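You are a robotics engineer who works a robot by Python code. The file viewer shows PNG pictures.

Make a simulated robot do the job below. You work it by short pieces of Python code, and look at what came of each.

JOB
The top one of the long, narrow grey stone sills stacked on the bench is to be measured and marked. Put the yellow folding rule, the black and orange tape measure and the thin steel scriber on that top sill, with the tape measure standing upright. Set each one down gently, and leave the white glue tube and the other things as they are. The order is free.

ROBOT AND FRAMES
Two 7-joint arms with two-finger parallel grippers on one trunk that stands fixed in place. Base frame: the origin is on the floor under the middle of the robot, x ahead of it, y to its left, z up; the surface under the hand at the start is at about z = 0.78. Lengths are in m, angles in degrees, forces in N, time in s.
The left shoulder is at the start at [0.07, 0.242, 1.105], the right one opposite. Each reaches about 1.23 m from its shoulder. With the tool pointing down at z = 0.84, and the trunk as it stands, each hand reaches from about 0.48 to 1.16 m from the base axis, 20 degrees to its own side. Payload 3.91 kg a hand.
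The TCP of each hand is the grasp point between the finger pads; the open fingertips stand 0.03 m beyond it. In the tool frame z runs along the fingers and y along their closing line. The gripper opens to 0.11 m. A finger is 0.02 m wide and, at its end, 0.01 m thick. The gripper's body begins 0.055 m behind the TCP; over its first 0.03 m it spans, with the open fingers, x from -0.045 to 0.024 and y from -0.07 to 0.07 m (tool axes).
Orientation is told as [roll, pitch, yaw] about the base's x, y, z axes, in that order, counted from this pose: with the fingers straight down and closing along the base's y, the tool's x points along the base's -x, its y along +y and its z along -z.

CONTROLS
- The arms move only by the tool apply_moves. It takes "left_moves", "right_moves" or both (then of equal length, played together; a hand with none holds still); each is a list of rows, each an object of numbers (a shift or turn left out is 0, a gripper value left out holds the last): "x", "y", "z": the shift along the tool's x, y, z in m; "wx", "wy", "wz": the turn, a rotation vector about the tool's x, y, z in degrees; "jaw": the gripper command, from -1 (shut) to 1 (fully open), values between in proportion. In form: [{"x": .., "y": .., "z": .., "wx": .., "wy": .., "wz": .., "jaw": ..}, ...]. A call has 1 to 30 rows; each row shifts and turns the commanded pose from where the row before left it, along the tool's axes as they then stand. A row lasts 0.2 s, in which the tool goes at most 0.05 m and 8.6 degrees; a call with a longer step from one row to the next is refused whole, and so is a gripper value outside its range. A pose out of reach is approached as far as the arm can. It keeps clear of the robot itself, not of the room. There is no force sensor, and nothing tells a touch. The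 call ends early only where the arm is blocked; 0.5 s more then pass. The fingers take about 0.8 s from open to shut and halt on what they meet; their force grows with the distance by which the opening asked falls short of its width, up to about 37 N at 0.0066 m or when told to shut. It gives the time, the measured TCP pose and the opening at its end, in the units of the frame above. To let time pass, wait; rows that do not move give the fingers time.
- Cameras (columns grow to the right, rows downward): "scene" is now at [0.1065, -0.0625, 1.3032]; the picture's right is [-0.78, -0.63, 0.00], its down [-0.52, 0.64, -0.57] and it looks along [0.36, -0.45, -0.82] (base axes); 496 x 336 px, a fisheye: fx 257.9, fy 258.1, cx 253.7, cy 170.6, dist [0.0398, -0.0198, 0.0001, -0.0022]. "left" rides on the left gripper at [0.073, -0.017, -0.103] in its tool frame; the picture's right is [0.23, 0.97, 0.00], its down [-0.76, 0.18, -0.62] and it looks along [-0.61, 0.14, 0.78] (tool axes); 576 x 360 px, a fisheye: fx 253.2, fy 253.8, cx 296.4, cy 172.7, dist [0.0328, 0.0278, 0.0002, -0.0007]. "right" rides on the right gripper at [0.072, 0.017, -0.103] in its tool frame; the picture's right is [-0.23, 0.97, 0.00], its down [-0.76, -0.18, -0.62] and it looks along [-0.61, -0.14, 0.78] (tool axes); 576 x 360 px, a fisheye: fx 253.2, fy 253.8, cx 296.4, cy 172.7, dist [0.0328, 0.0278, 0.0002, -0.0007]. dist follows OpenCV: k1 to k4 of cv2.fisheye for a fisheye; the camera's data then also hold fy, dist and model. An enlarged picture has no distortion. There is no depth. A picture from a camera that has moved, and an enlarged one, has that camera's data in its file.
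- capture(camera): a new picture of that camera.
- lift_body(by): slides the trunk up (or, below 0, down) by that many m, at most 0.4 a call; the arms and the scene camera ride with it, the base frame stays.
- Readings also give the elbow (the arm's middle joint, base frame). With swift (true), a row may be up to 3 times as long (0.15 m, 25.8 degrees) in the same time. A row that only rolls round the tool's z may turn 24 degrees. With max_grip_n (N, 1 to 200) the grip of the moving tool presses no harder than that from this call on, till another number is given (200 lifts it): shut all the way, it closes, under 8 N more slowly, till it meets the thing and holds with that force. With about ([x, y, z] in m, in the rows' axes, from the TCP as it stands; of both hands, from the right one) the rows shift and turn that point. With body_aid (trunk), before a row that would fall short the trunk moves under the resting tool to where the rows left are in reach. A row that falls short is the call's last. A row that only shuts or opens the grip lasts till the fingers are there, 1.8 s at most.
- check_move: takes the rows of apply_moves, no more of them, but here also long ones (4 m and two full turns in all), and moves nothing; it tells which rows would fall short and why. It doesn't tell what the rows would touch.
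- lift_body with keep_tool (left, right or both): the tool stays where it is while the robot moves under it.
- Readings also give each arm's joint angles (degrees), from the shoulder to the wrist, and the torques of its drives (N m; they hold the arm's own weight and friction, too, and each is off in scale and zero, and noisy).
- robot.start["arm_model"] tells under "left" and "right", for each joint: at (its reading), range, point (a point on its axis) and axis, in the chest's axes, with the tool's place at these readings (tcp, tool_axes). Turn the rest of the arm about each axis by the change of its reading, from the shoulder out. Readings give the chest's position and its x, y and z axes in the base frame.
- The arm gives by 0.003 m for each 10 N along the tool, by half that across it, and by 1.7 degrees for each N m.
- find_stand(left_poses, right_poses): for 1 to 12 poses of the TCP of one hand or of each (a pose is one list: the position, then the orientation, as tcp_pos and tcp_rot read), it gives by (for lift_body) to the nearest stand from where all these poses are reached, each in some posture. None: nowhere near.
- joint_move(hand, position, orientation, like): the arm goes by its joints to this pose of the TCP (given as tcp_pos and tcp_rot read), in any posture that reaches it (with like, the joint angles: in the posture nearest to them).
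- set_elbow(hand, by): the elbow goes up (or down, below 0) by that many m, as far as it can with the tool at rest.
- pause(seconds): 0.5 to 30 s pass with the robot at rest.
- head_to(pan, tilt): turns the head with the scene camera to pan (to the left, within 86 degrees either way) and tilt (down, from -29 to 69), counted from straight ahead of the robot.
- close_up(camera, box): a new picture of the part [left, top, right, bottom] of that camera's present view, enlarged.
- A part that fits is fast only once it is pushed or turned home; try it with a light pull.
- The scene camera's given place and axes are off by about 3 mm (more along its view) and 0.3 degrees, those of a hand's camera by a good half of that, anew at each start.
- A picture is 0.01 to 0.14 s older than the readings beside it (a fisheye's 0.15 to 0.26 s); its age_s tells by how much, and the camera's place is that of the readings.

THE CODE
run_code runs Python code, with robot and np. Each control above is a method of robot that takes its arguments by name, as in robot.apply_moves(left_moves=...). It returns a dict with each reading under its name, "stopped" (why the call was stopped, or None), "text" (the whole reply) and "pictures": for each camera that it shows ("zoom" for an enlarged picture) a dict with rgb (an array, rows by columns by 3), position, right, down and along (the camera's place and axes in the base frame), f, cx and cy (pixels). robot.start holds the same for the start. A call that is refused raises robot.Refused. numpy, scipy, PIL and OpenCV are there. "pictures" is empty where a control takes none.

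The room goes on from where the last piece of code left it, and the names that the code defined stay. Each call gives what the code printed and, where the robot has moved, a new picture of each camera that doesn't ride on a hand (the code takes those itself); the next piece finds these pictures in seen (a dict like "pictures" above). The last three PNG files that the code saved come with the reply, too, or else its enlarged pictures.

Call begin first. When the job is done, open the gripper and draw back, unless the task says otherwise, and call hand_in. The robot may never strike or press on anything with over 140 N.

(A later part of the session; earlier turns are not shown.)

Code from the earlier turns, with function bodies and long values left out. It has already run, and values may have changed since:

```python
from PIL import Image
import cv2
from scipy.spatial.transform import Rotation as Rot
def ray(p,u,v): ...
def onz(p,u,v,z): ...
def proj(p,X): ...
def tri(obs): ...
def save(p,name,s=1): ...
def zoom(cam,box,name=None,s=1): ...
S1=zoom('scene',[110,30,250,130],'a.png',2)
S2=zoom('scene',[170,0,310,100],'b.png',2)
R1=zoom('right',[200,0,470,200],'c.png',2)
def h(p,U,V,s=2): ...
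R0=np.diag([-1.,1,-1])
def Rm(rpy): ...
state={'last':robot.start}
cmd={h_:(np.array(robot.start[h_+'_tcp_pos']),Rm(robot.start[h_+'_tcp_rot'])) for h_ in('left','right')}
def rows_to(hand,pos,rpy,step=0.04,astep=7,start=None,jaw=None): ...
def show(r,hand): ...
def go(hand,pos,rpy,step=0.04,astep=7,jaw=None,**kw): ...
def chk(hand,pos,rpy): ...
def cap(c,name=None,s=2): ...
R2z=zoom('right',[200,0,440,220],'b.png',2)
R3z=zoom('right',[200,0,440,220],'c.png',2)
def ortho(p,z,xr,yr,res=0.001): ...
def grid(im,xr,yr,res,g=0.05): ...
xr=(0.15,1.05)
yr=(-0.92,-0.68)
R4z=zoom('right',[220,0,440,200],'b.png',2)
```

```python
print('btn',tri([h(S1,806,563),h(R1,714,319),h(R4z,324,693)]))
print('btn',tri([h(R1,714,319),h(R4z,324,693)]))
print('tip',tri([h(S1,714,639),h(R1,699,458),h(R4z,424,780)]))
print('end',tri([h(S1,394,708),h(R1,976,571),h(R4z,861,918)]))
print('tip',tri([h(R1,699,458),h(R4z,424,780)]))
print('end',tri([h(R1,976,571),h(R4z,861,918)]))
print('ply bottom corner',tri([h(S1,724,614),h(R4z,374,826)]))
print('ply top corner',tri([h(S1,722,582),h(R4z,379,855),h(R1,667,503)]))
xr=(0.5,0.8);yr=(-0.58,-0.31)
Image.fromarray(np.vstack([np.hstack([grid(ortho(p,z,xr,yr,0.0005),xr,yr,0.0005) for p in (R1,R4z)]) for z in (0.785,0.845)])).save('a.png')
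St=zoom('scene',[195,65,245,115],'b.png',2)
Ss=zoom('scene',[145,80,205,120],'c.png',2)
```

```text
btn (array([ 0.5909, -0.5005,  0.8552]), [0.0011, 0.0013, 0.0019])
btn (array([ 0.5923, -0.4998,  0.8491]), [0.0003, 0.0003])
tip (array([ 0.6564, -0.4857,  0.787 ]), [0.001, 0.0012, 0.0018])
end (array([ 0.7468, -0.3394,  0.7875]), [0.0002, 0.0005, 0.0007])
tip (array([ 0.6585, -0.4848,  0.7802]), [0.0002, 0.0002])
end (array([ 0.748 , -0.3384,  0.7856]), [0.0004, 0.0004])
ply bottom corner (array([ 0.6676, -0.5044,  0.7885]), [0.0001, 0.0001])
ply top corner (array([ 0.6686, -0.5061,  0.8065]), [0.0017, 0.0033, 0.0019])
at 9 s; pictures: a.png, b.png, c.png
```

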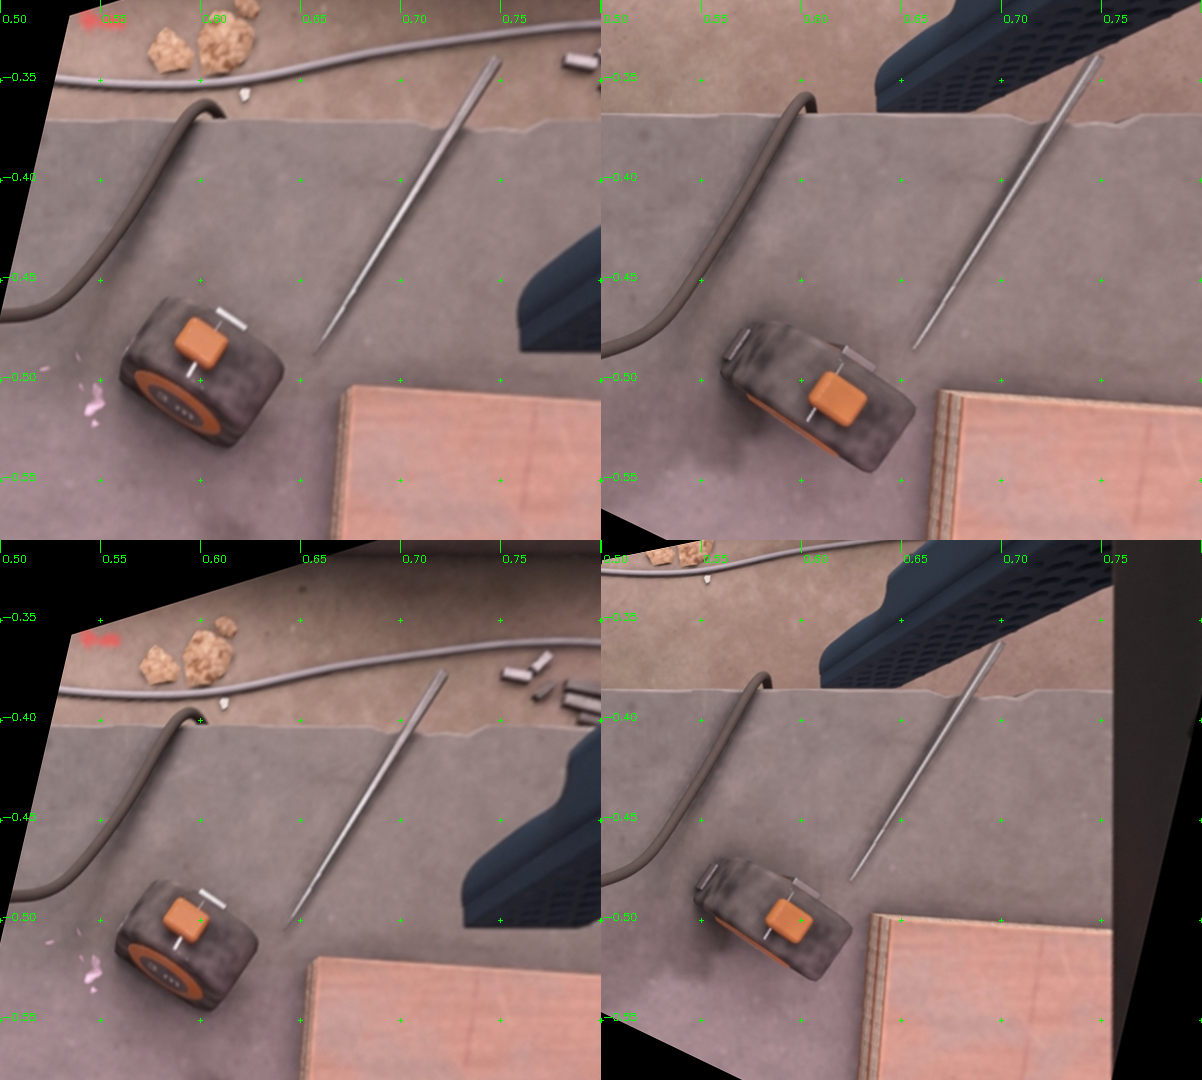

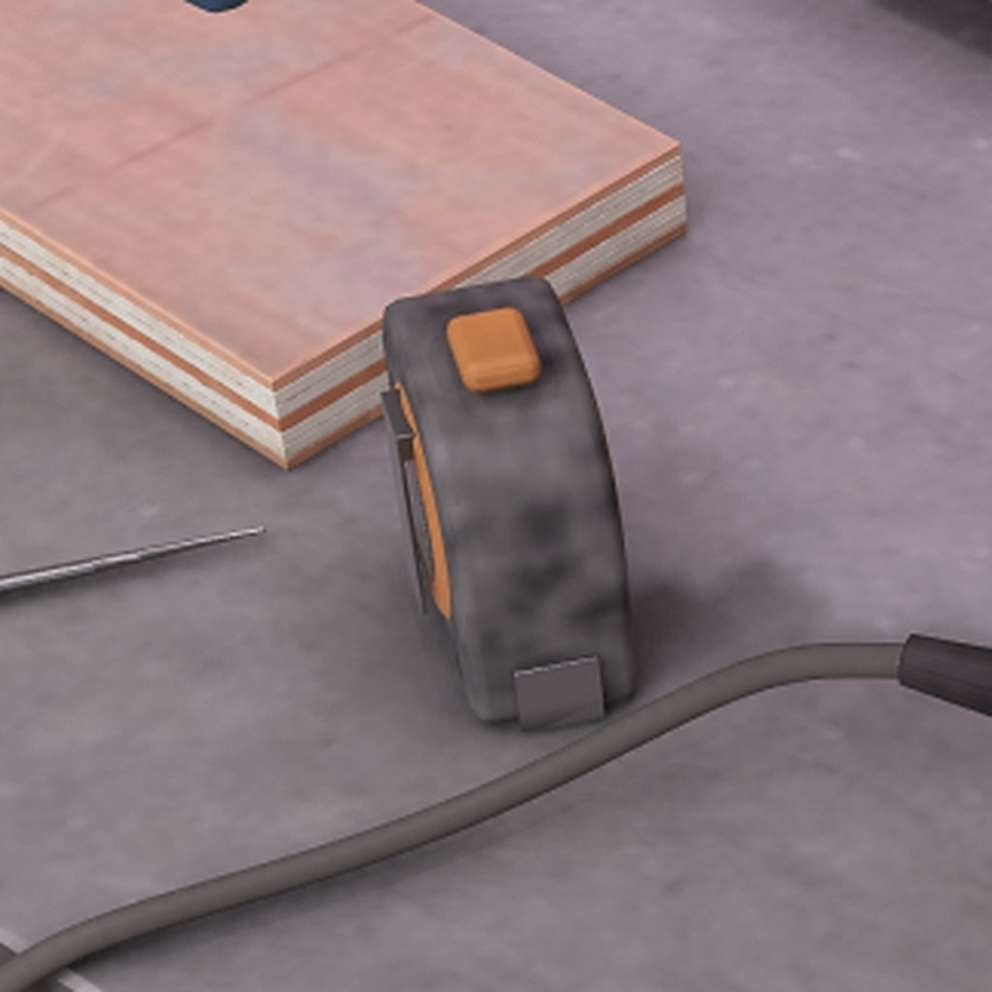

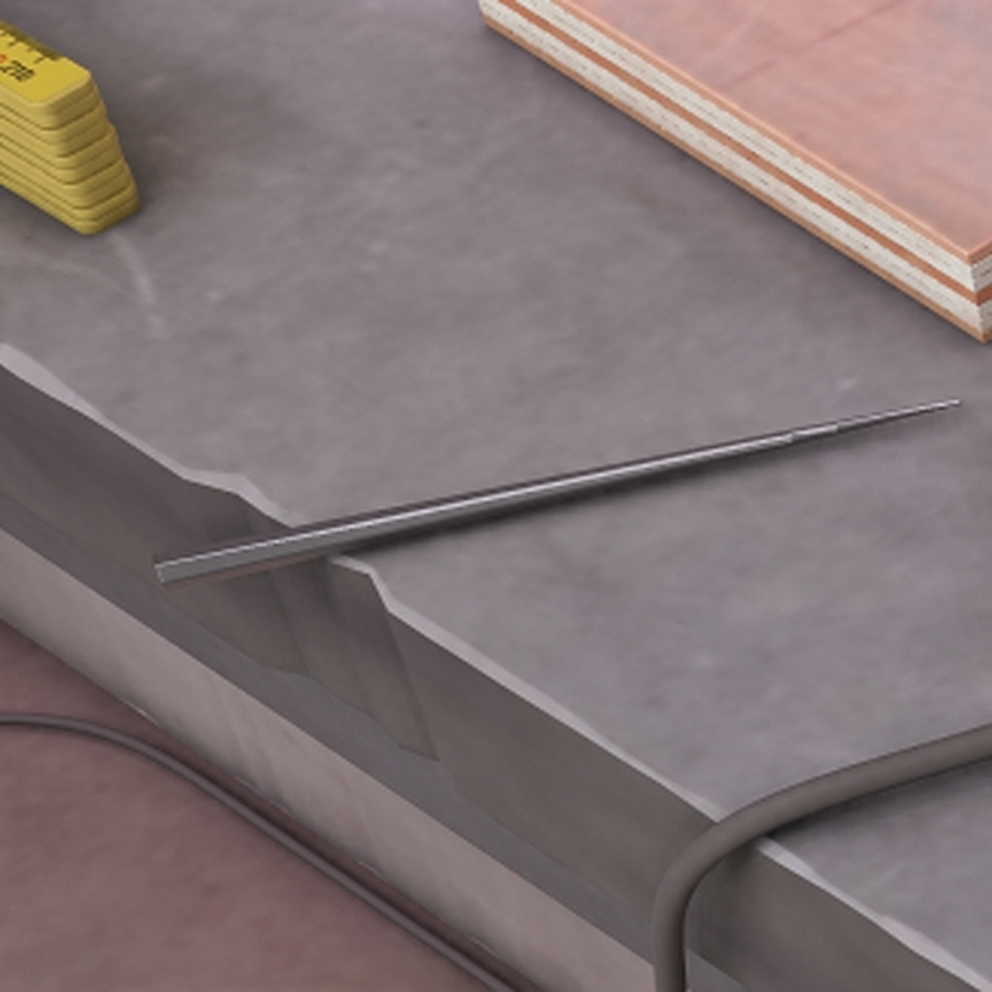

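```python
r=go('right',[0.595,-0.501,0.93],[0,0,-33],jaw=0.45)
r=robot.pause(seconds=0.5); show(r,'right')
R5=cap('right','a.png')
R5z=zoom('right',[200,0,400,200],'b.png',2)
S5=zoom('scene',[170,30,270,130],'c.png',2)
```

```text
t 11.0 pos [0.5928, -0.5013, 0.9324] rot [-0.2, 0.0, -33.1] w 0.0799 elbow [0.1788, -0.7305, 1.3105] stopped None
   q [-19.1, 114.6, 8.2, 121.7, 103.7, -67.6, 68.2] tau [17.73, 42.92, 20.85, -5.14, -0.22, 0.22, 0.03]
t 11.5 pos [0.5928, -0.5014, 0.9325] rot [-0.2, -0.1, -33.1] w 0.0799 elbow [0.1788, -0.7305, 1.3105] stopped None
   q [-19.1, 114.6, 8.2, 121.7, 103.7, -67.6, 68.2] tau [15.86, 41.74, 19.53, -4.04, -0.24, 0.36, 0.06]
at 11 s; pictures: scene, a.png, b.png, c.png
```

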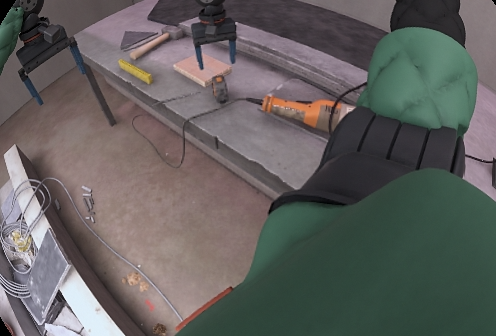

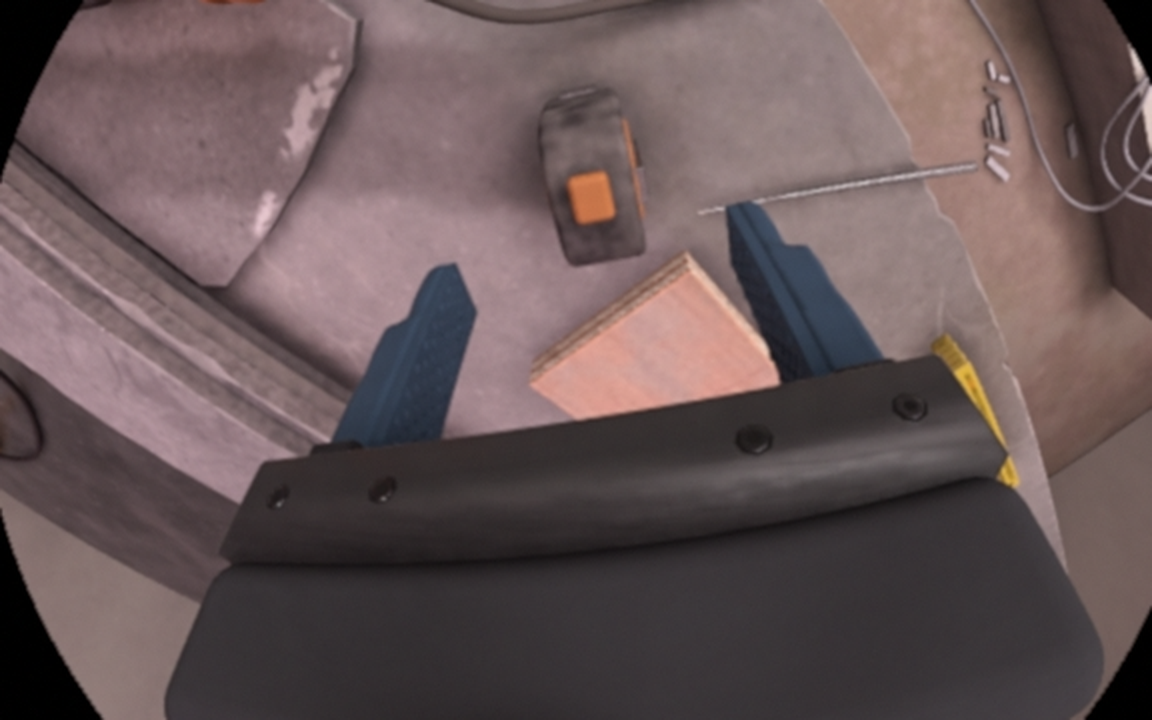

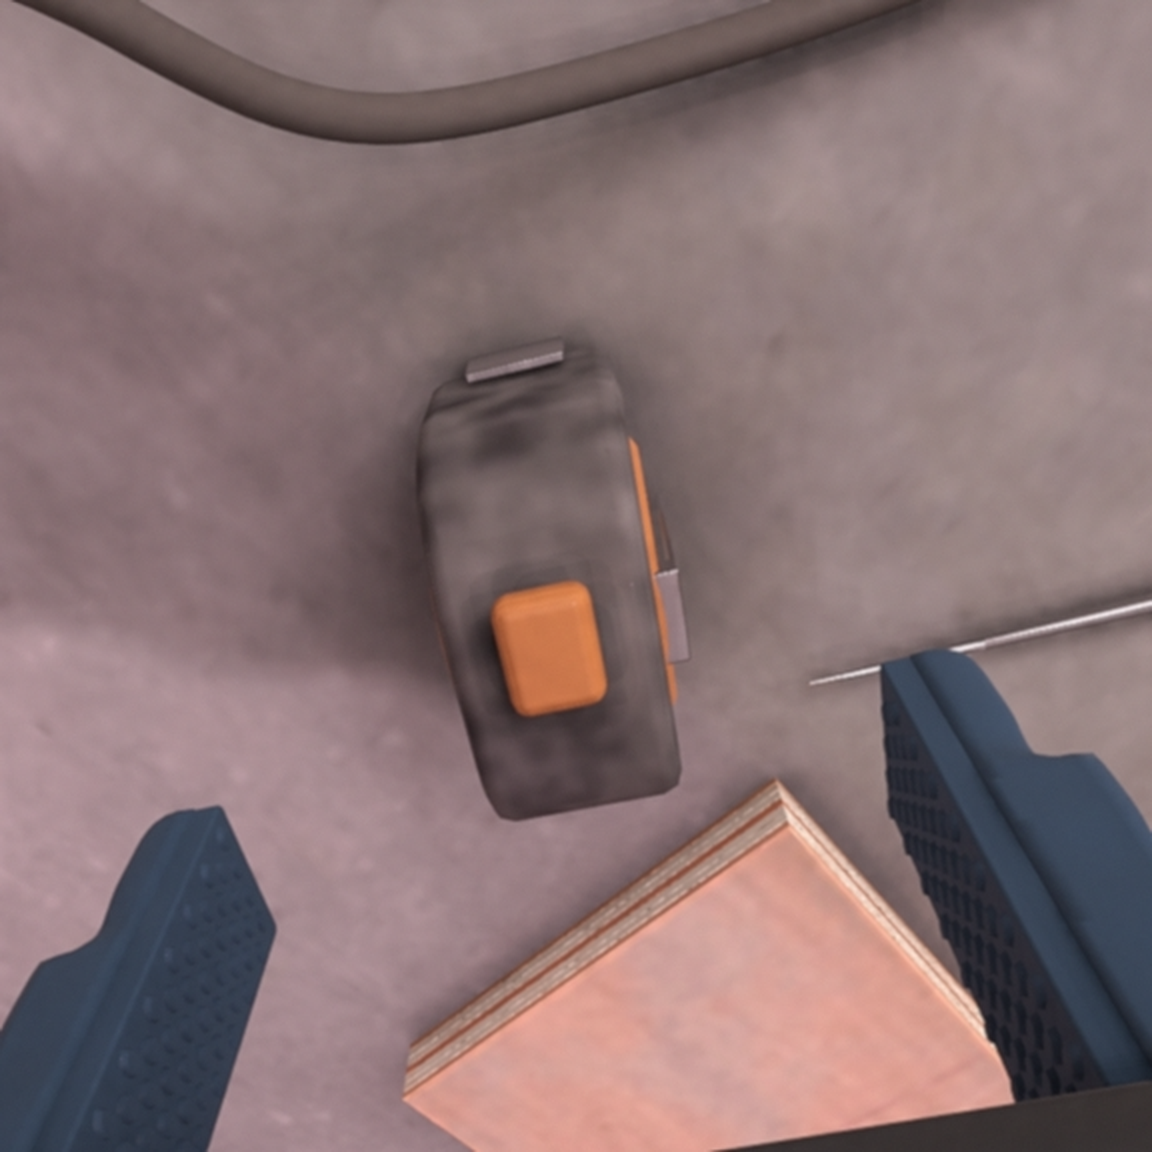

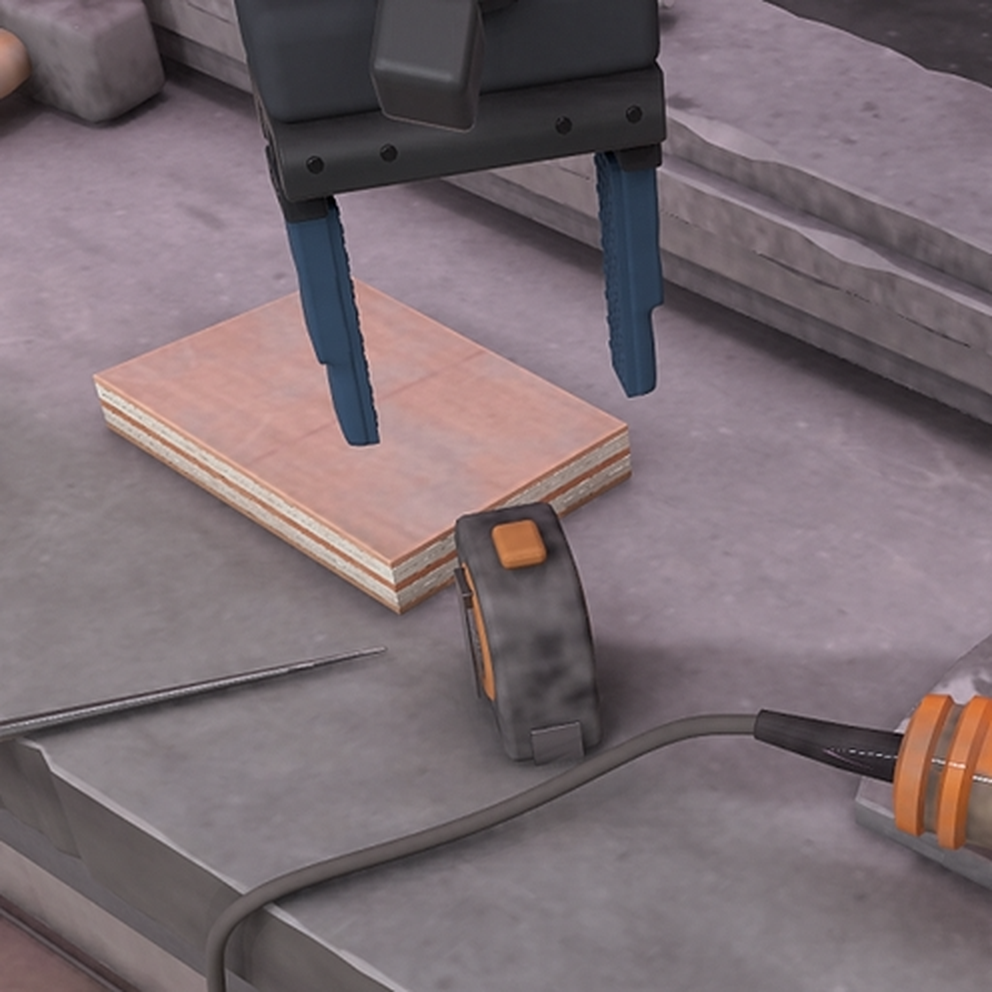

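```python
def pose(hand='right',r=None):
    r=r or state['last']; return np.array(r[hand+'_tcp_pos']),Rm(r[hand+'_tcp_rot'])
def intool(X,hand='right'):
    p,R=pose(hand); return R.T@(np.array(X)-p)
X,e=tri([h(R1,714,319),h(R4z,324,693),h(R5z,550,652)]);print('btn',X,e,intool(X))
X,e=tri([h(St,493,342),h(R5z,550,652)]);print('btn',X,e,intool(X))
for n,o in dict(clipA=[h(R4z,409,685),h(R5z,678,570),h(St,397,437)],clipB=[h(R4z,390,736),h(R5z,690,659),h(St,381,392)],hookA=[h(R4z,342,501),h(R5z,468,378),h(St,598,657)],hookB=[h(R4z,399,524),h(R5z,563,357),h(St,516,672)],tip=[h(R4z,424,780),h(R5z,809,684),h(St,265,529)],plyb=[h(R4z,374,826),h(R5z,777,779),h(St,287,470)]).items():
    X,e=tri(o);print(n,X,e,intool(X))
    X,e=tri(o[:2]);print('   ',X,e,intool(X))
for a in [(500,815),(680,785),(445,640),(645,590)]:
    print(a,intool(onz(*h(R5z,*a),0.84)))
for a in [(220,806),(275,930),(882,664),(889,795)]:
    print('finger',a,intool(onz(*h(R5z,*a),0.9025)))
```

```text
btn [ 0.5924 -0.5004  0.8516] [0.0008, 0.0013, 0.0017] [0.0009 0.0008 0.0808]
btn [ 0.5924 -0.5014  0.8544] [0.001, 0.001] [0.0003 0.     0.078 ]
clipA [ 0.6003 -0.4797  0.841 ] [0.0017, 0.002, 0.0009] [0.0055 0.0225 0.0914]
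    [ 0.6033 -0.4803  0.8336] [0.0017, 0.0017] [0.0027 0.0237 0.0988]
clipB [ 0.6127 -0.488   0.8415] [0.0017, 0.0019, 0.0009] [-0.0094  0.0224  0.0908]
    [ 0.6129 -0.4876  0.842 ] [0.0018, 0.0018] [-0.0094  0.0228  0.0903]
hookA [ 0.5612 -0.4899  0.7997] [0.0019, 0.0017, 0.0019] [ 0.0327 -0.0072  0.1327]
    [ 0.5624 -0.4896  0.7965] [0.0015, 0.0015] [ 0.0319 -0.0063  0.1359]
hookB [ 0.5709 -0.4758  0.7998] [0.0018, 0.0019, 0.0017] [0.0323 0.0098 0.1325]
    [ 0.573  -0.4759  0.7918] [0.0015, 0.0015] [0.0304 0.011  0.1405]
tip [ 0.6548 -0.4852  0.7898] [0.0015, 0.0018, 0.0008] [-0.0431  0.0478  0.1425]
    [ 0.654  -0.4847  0.7922] [0.0016, 0.0016] [-0.0422  0.0478  0.14  ]
plyb [ 0.6696 -0.5057  0.7864] [0.0011, 0.0014, 0.001] [-0.0667  0.0388  0.1459]
    [ 0.6673 -0.5045  0.7914] [0.0012, 0.0012] [-0.0641  0.0385  0.1408]
(500, 815) [-0.0339 -0.0165  0.0925]
(680, 785) [-0.0354  0.0171  0.0923]
(445, 640) [ 0.0005 -0.017   0.0925]
(645, 590) [0.0012 0.0173 0.0923]
finger (220, 806) [ 0.009  -0.0396  0.03  ]
finger (275, 930) [-0.0104 -0.0398  0.03  ]
finger (882, 664) [0.009  0.0427 0.0298]
finger (889, 795) [-0.0085  0.0426  0.0298]
at 11 s; pictures: none, as the robot has not moved
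```

```python
def sync(hand='right'):
    cmd[hand]=pose(hand)
def rel(hand,d,step=0.02,jaw=None,**kw):
    p,R=cmd[hand]
    rpy=Rot.from_matrix(R@R0.T).as_euler('xyz',degrees=True)
    return go(hand,p+np.array(d),rpy,step=step,jaw=jaw,**kw)
def jaw(hand,j,n=1,**kw):
    r=robot.apply_moves(**{hand+'_moves':[dict(jaw=j)]*n},**kw);state['last']=r;show(r,hand);return r
r=rel('right',[0.001,0,-0.075],step=0.025)
r=rel('right',[0,0,-0.028],step=0.012)
R6=cap('right','a.png')
S6=zoom('scene',[170,30,270,130],'b.png',2)
```

```text
t 12.8 pos [0.5959, -0.5021, 0.8581] rot [-0.2, -0.1, -33.1] w 0.0799 elbow [0.2093, -0.7313, 1.2934] stopped None
   q [-28.0, 114.8, 8.7, 120.9, 98.6, -60.9, 70.0] tau [17.86, 38.54, 20.52, -2.84, -0.29, 0.41, 0.02]
t 13.8 pos [0.594, -0.5013, 0.8296] rot [-0.2, 0.0, -33.1] w 0.0799 elbow [0.2261, -0.7284, 1.2859] stopped None
   q [-31.8, 115.3, 9.3, 120.8, 96.7, -58.1, 71.3] tau [18.97, 34.66, 19.12, -2.0, -0.4, 0.44, -0.11]
at 14 s; pictures: scene, a.png, b.png
```

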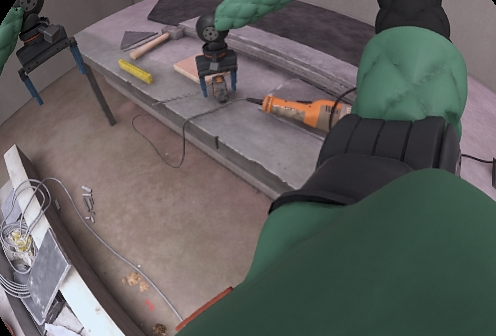

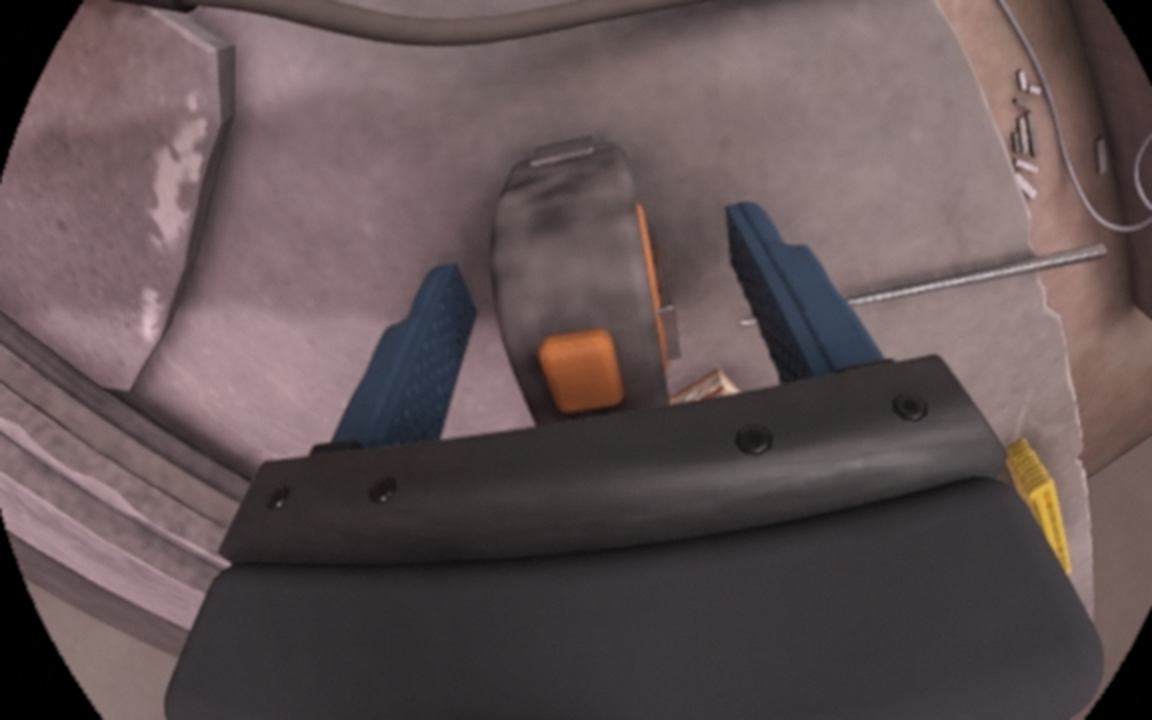

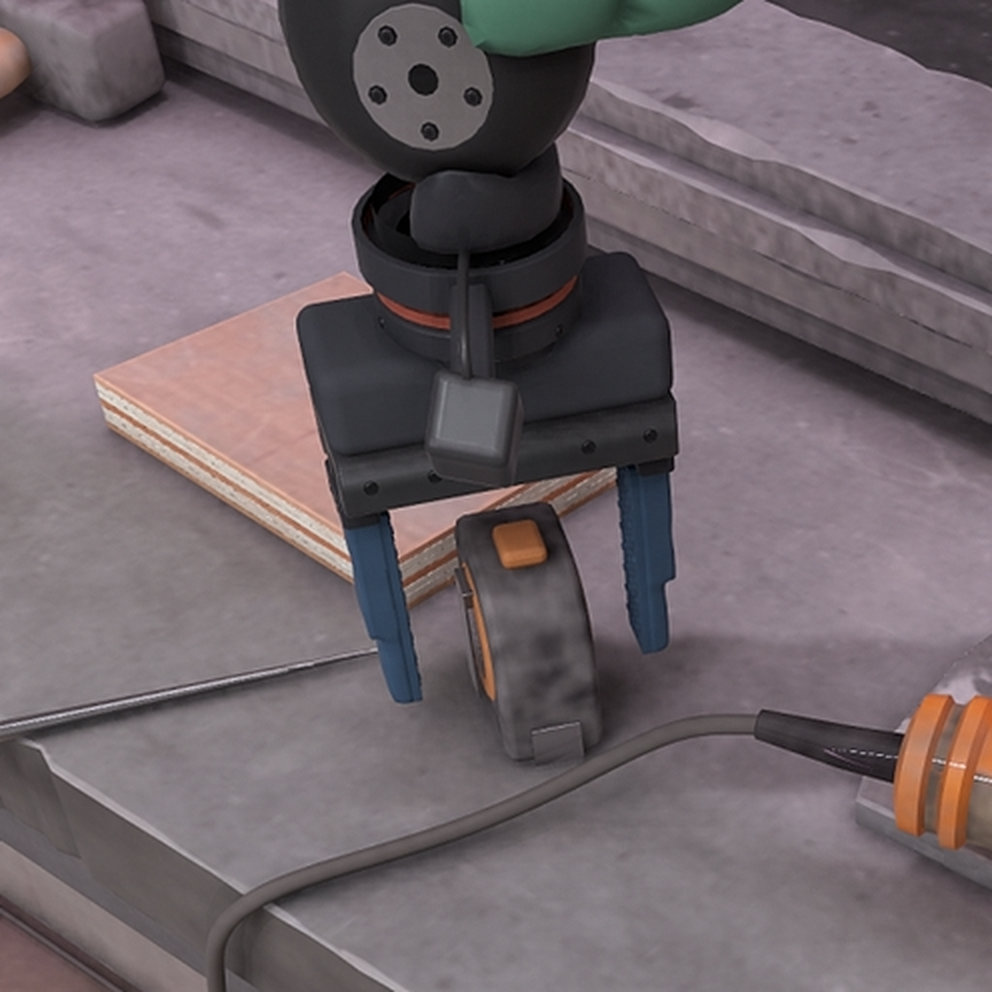

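```python
r=jaw('right',-0.1,max_grip_n=15)
r=jaw('right',-1,max_grip_n=15)
r=robot.pause(seconds=0.5);state['last']=r;show(r,'right')
tape_grasp=pose()
S7=zoom('scene',[170,30,270,130],'a.png',2)
R7=cap('right')
r=rel('right',[0,0,0.03],step=0.01)
R8=cap('right','b.png')
S8=zoom('scene',[170,30,270,130],'c.png',2)
```

```text
t 15.5 pos [0.5937, -0.5018, 0.8294] rot [-0.3, -0.1, -33.1] w 0.0519 elbow [0.2261, -0.7284, 1.2859] stopped None
   q [-31.8, 115.3, 9.2, 120.8, 96.6, -58.1, 71.3] tau [17.91, 37.71, 20.34, -2.63, -0.15, 0.31, 0.09]
t 16.5 pos [0.594, -0.5016, 0.8294] rot [-0.2, 0.1, -33.1] w 0.0406 elbow [0.2261, -0.7284, 1.2859] stopped None
   q [-31.9, 115.3, 9.4, 120.6, 96.9, -58.1, 71.1] tau [18.18, 36.68, 20.75, -3.51, -0.26, 0.47, 0.18]
t 17.0 pos [0.5941, -0.5016, 0.8294] rot [-0.2, 0.1, -33.1] w 0.0406 elbow [0.2261, -0.7284, 1.2859] stopped None
   q [-31.9, 115.3, 9.4, 120.6, 96.9, -58.1, 71.1] tau [16.27, 36.56, 21.48, -3.85, -0.39, 0.3, 0.15]
t 18.2 pos [0.5939, -0.5021, 0.8608] rot [-0.1, 0.1, -33.0] w 0.0406 elbow [0.2089, -0.731, 1.2929] stopped None
   q [-27.8, 114.7, 8.7, 121.1, 98.9, -61.1, 69.9] tau [16.91, 39.45, 20.03, -4.01, -0.33, 0.09, -0.03]
at 18 s; pictures: scene, a.png, b.png, c.png
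```

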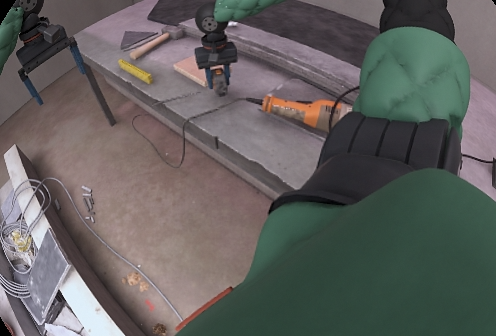

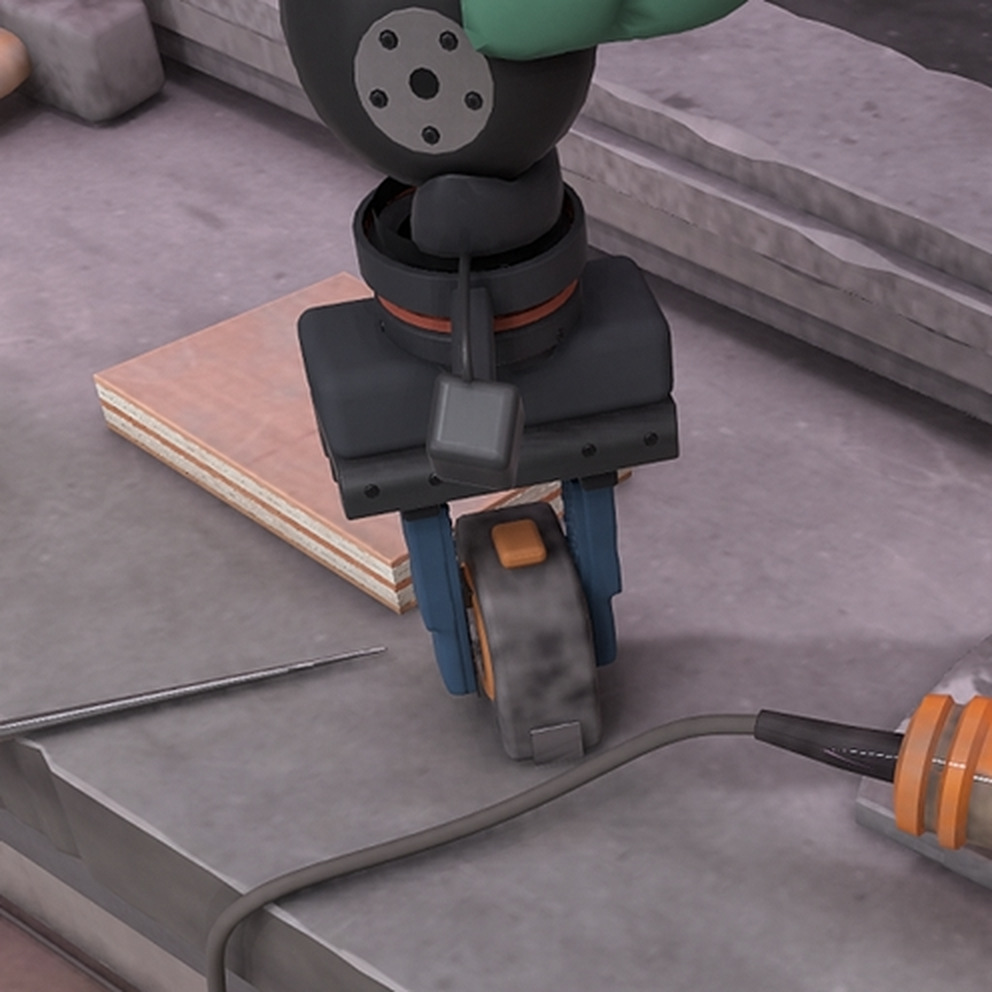

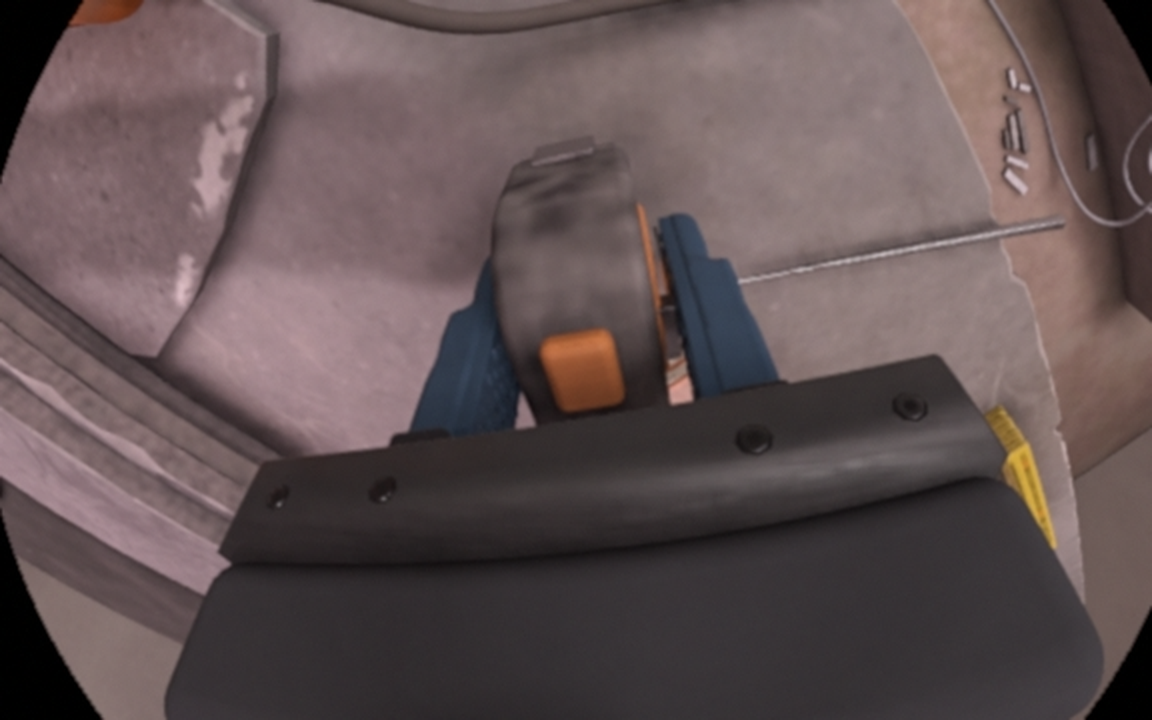

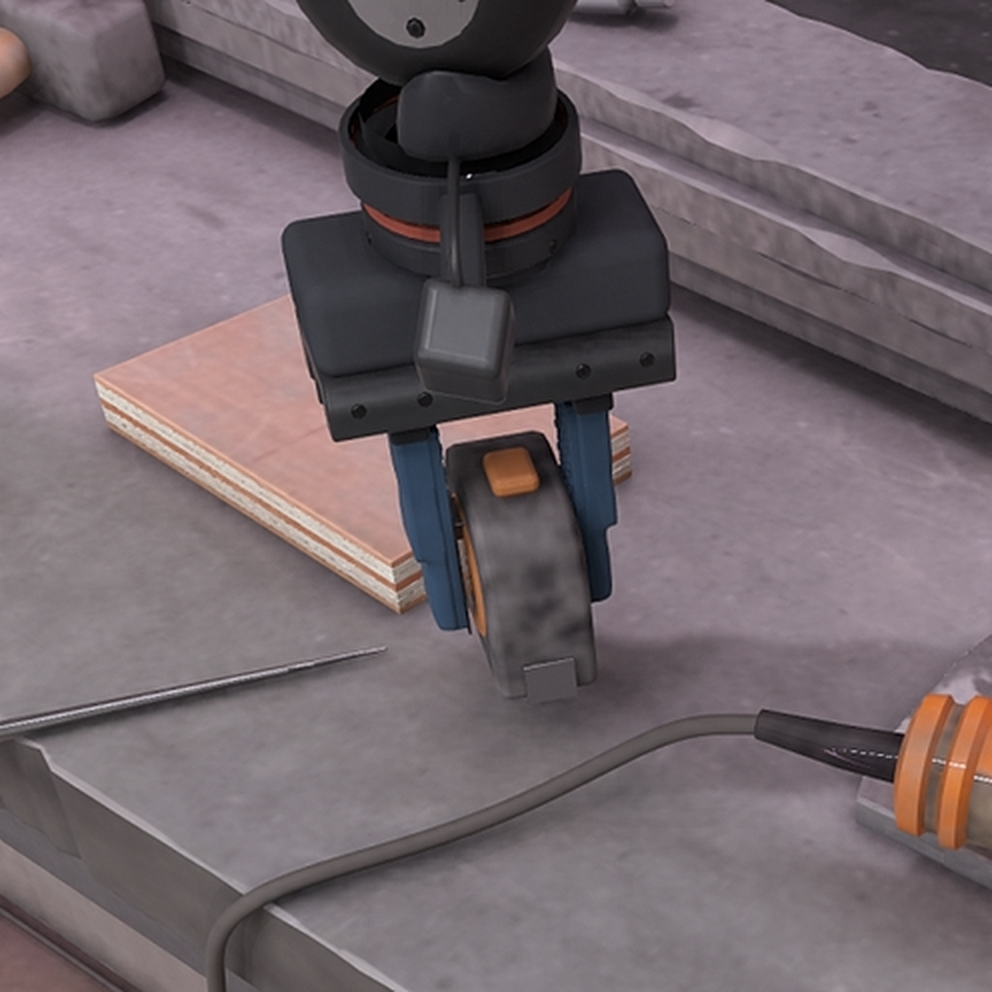

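```python
r=rel('right',[0,0,0.14],step=0.03)
r=go('right',[0.46,-0.795,1.0],[0,0,0],step=0.03)
r=robot.pause(seconds=0.5);state['last']=r
P1=zoom('right',[160,0,420,200],'a.png',2)
r=go('right',[0.40,-0.795,0.94],[0,0,0],step=0.02)
r=robot.pause(seconds=0.5);state['last']=r;show(r,'right')
P2=zoom('right',[160,0,420,200],'b.png',2)
S9=zoom('scene',[270,10,400,120],'c.png',2)
```

```text
t 19.7 pos [0.5963, -0.5012, 0.9996] rot [-0.1, 0.2, -33.0] w 0.0406 elbow [0.1631, -0.7272, 1.3237] stopped None
   q [-13.8, 115.4, 9.8, 120.2, 109.0, -73.4, 65.8] tau [17.45, 41.77, 23.24, -8.43, -0.02, 0.22, 0.31]
t 23.1 pos [0.4576, -0.7944, 1.0064] rot [-0.1, 0.2, -0.1] w 0.0207 elbow [-0.0306, -0.7272, 1.3233] stopped None
   q [31.4, 119.0, -44.2, 108.0, 110.9, -74.3, -2.9] tau [4.72, 48.45, 22.05, -5.84, -0.19, 0.06, 0.13]
t 25.5 pos [0.3974, -0.7949, 0.9418] rot [-0.1, 0.2, -0.2] w 0.0 elbow [-0.0655, -0.7154, 1.3348] stopped None
   q [34.6, 122.6, -56.1, 113.2, 109.3, -65.4, -4.7] tau [1.19, 45.97, 21.27, -6.59, -0.33, 0.25, 0.09]
t 26.0 pos [0.3975, -0.795, 0.9418] rot [-0.1, 0.2, -0.2] w 0.0 elbow [-0.0655, -0.7154, 1.3348] stopped None
   q [34.6, 122.6, -56.1, 113.2, 109.3, -65.5, -4.7] tau [1.49, 47.47, 19.94, -7.86, -0.24, 0.28, 0.04]
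at 26 s; pictures: scene, a.png, b.png, c.png
```

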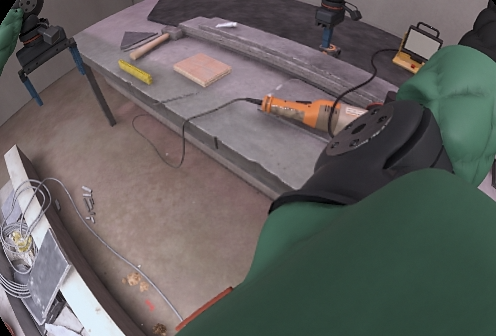

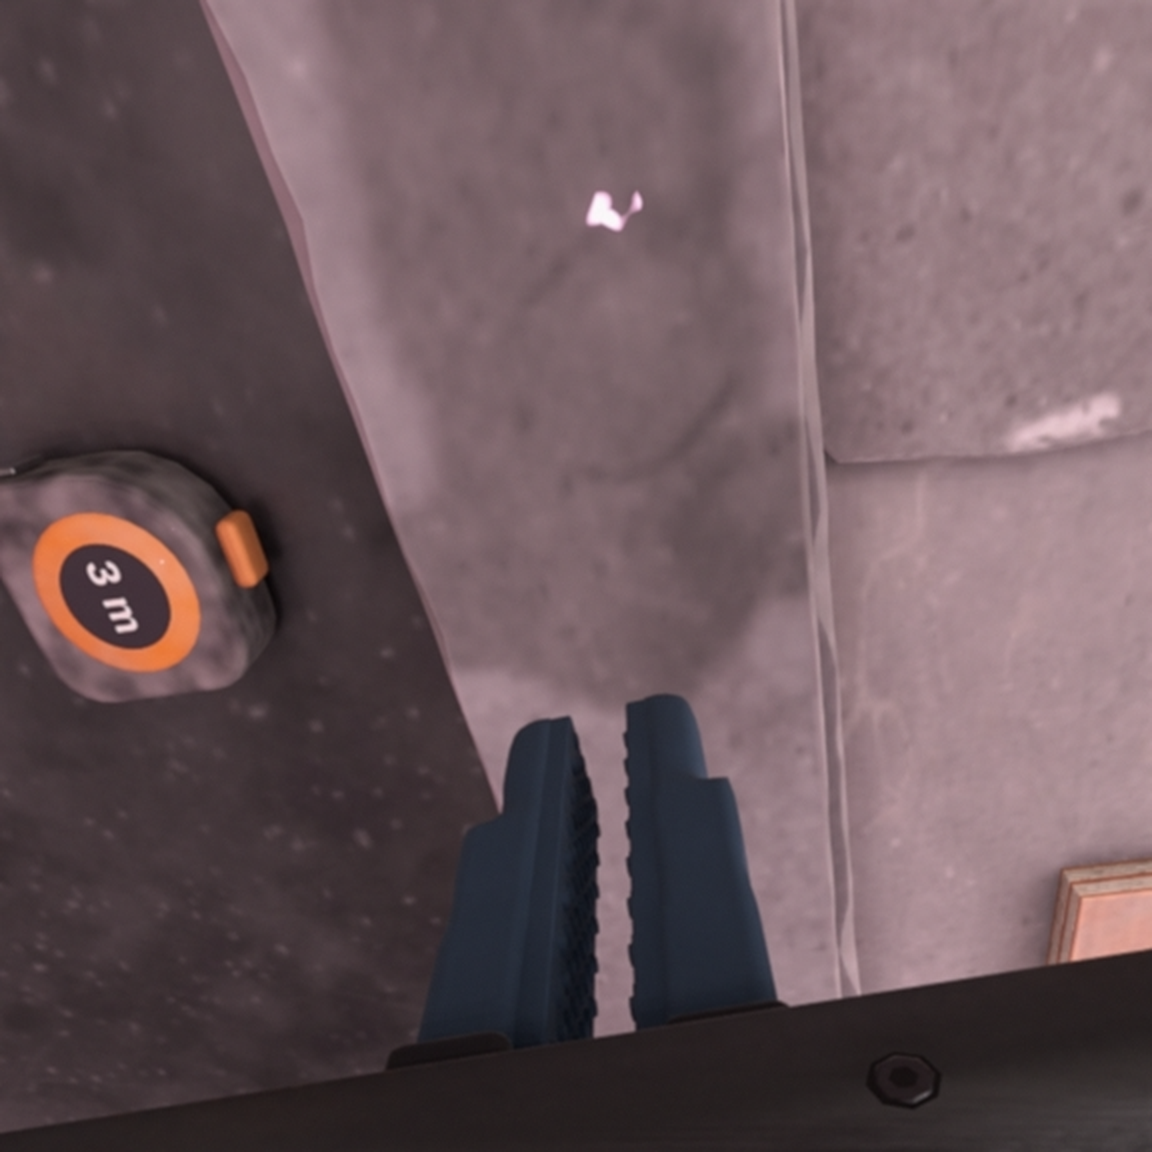

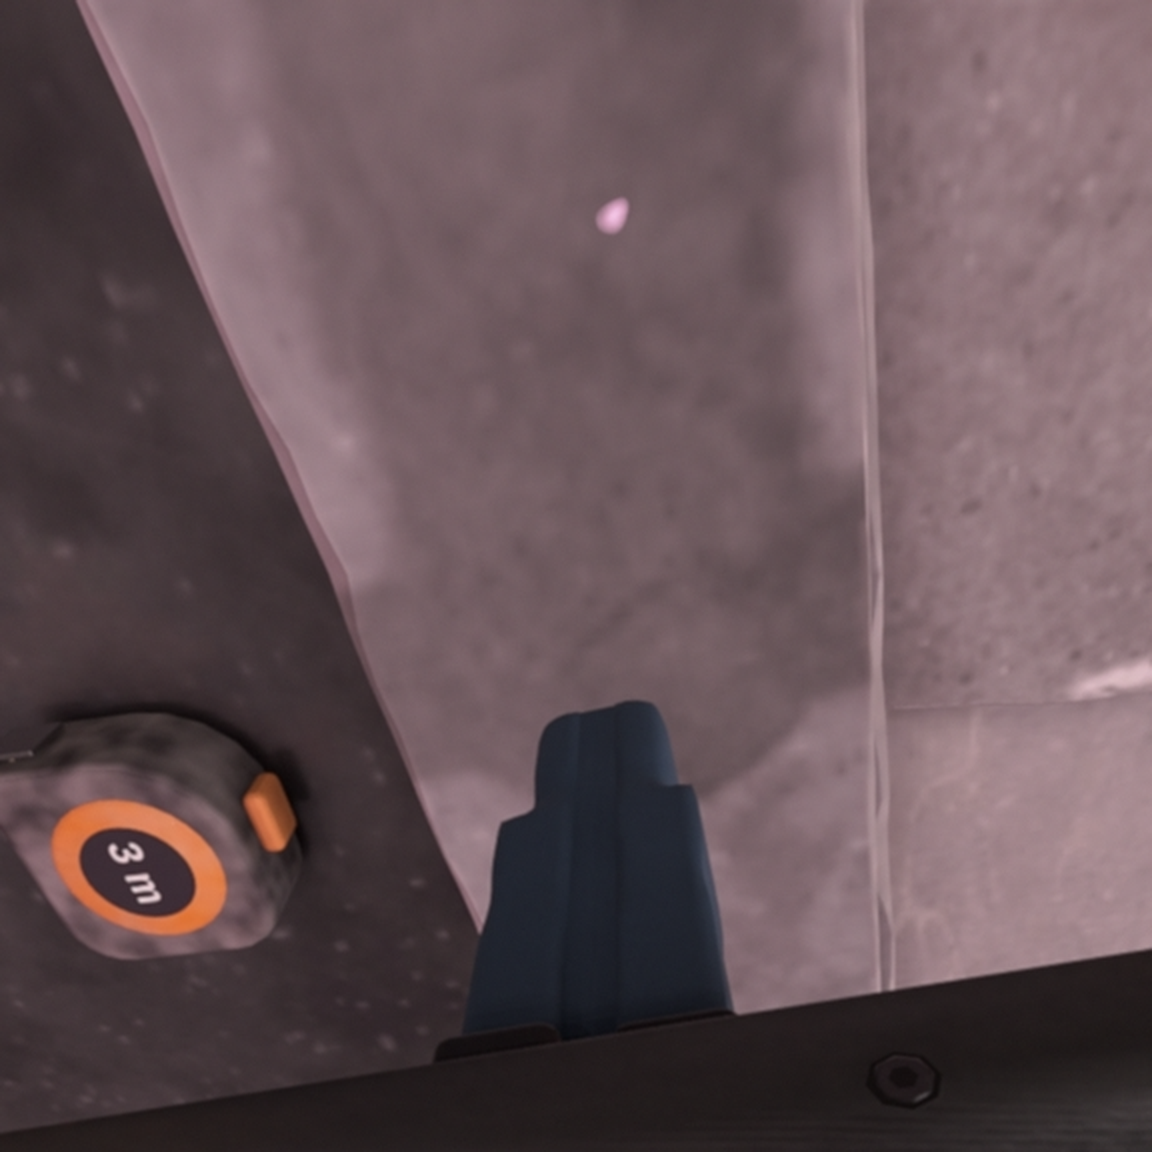

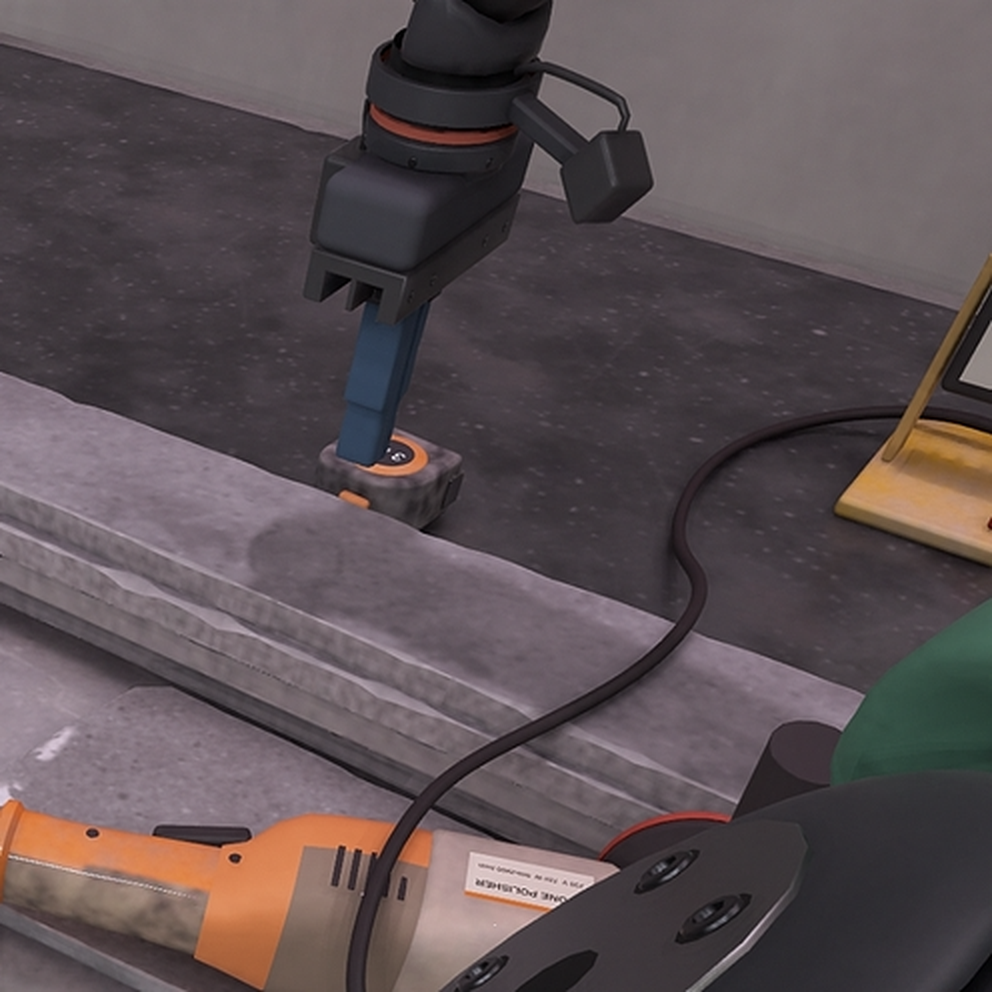

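```python
print('face',tri([h(P1,116,596),h(P2,137,872),h(S9,390,455)]))
print('face',tri([h(P1,116,596),h(P2,137,872)]))
print('btn',tri([h(P1,243,547),h(P2,269,810)]))
d=np.abs(R7['rgb'].astype(int)-R8['rgb'].astype(int)).astype('uint8')
Image.fromarray(np.hstack([R7['rgb'][40:240,200:400],R8['rgb'][40:240,200:400],d[40:240,200:400]*3])).resize((1500,500),Image.LANCZOS).save('c.png')
r=go('right',[0.42,-0.86,1.0],[0,0,0],step=0.03,jaw=1,max_grip_n=200)
r=go('right',[0.44,-0.93,0.98],[0,0,0],step=0.03)
r=robot.pause(seconds=0.5);state['last']=r;show(r,'right')
T1=zoom('right',[180,0,400,200],'a.png',2)
T1s=zoom('scene',[300,35,360,85],'b.png',2)
```

```text
face (array([ 0.438 , -0.9403,  0.8467]), [0.0013, 0.0015, 0.0008])
face (array([ 0.4408, -0.9456,  0.8387]), [0.0003, 0.0003])
btn (array([ 0.4404, -0.9102,  0.8186]), [0.0004, 0.0004])
t 27.3 pos [0.4191, -0.8617, 1.0038] rot [-0.1, 0.1, -0.2] w 0.1095 elbow [-0.053, -0.7202, 1.3267] stopped None
   q [34.6, 120.9, -50.9, 102.8, 112.5, -73.5, -11.7] tau [1.51, 49.18, 21.35, -7.27, -0.23, 0.19, 0.02]
t 28.4 pos [0.4381, -0.9294, 0.9855] rot [-0.1, 0.1, -0.2] w 0.1095 elbow [-0.0218, -0.7409, 1.2949] stopped None
   q [32.9, 115.6, -50.0, 92.3, 111.1, -75.4, -17.4] tau [4.53, 52.18, 22.13, -7.44, -0.46, 0.25, 0.01]
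t 28.9 pos [0.4383, -0.9294, 0.983] rot [-0.1, 0.1, -0.2] w 0.1095 elbow [-0.0218, -0.7409, 1.2949] stopped None
   q [32.9, 115.6, -50.1, 92.3, 111.1, -75.4, -17.4] tau [3.94, 53.46, 22.41, -7.36, -0.24, 0.1, 0.14]
at 29 s; pictures: scene, c.png, a.png, b.png
```

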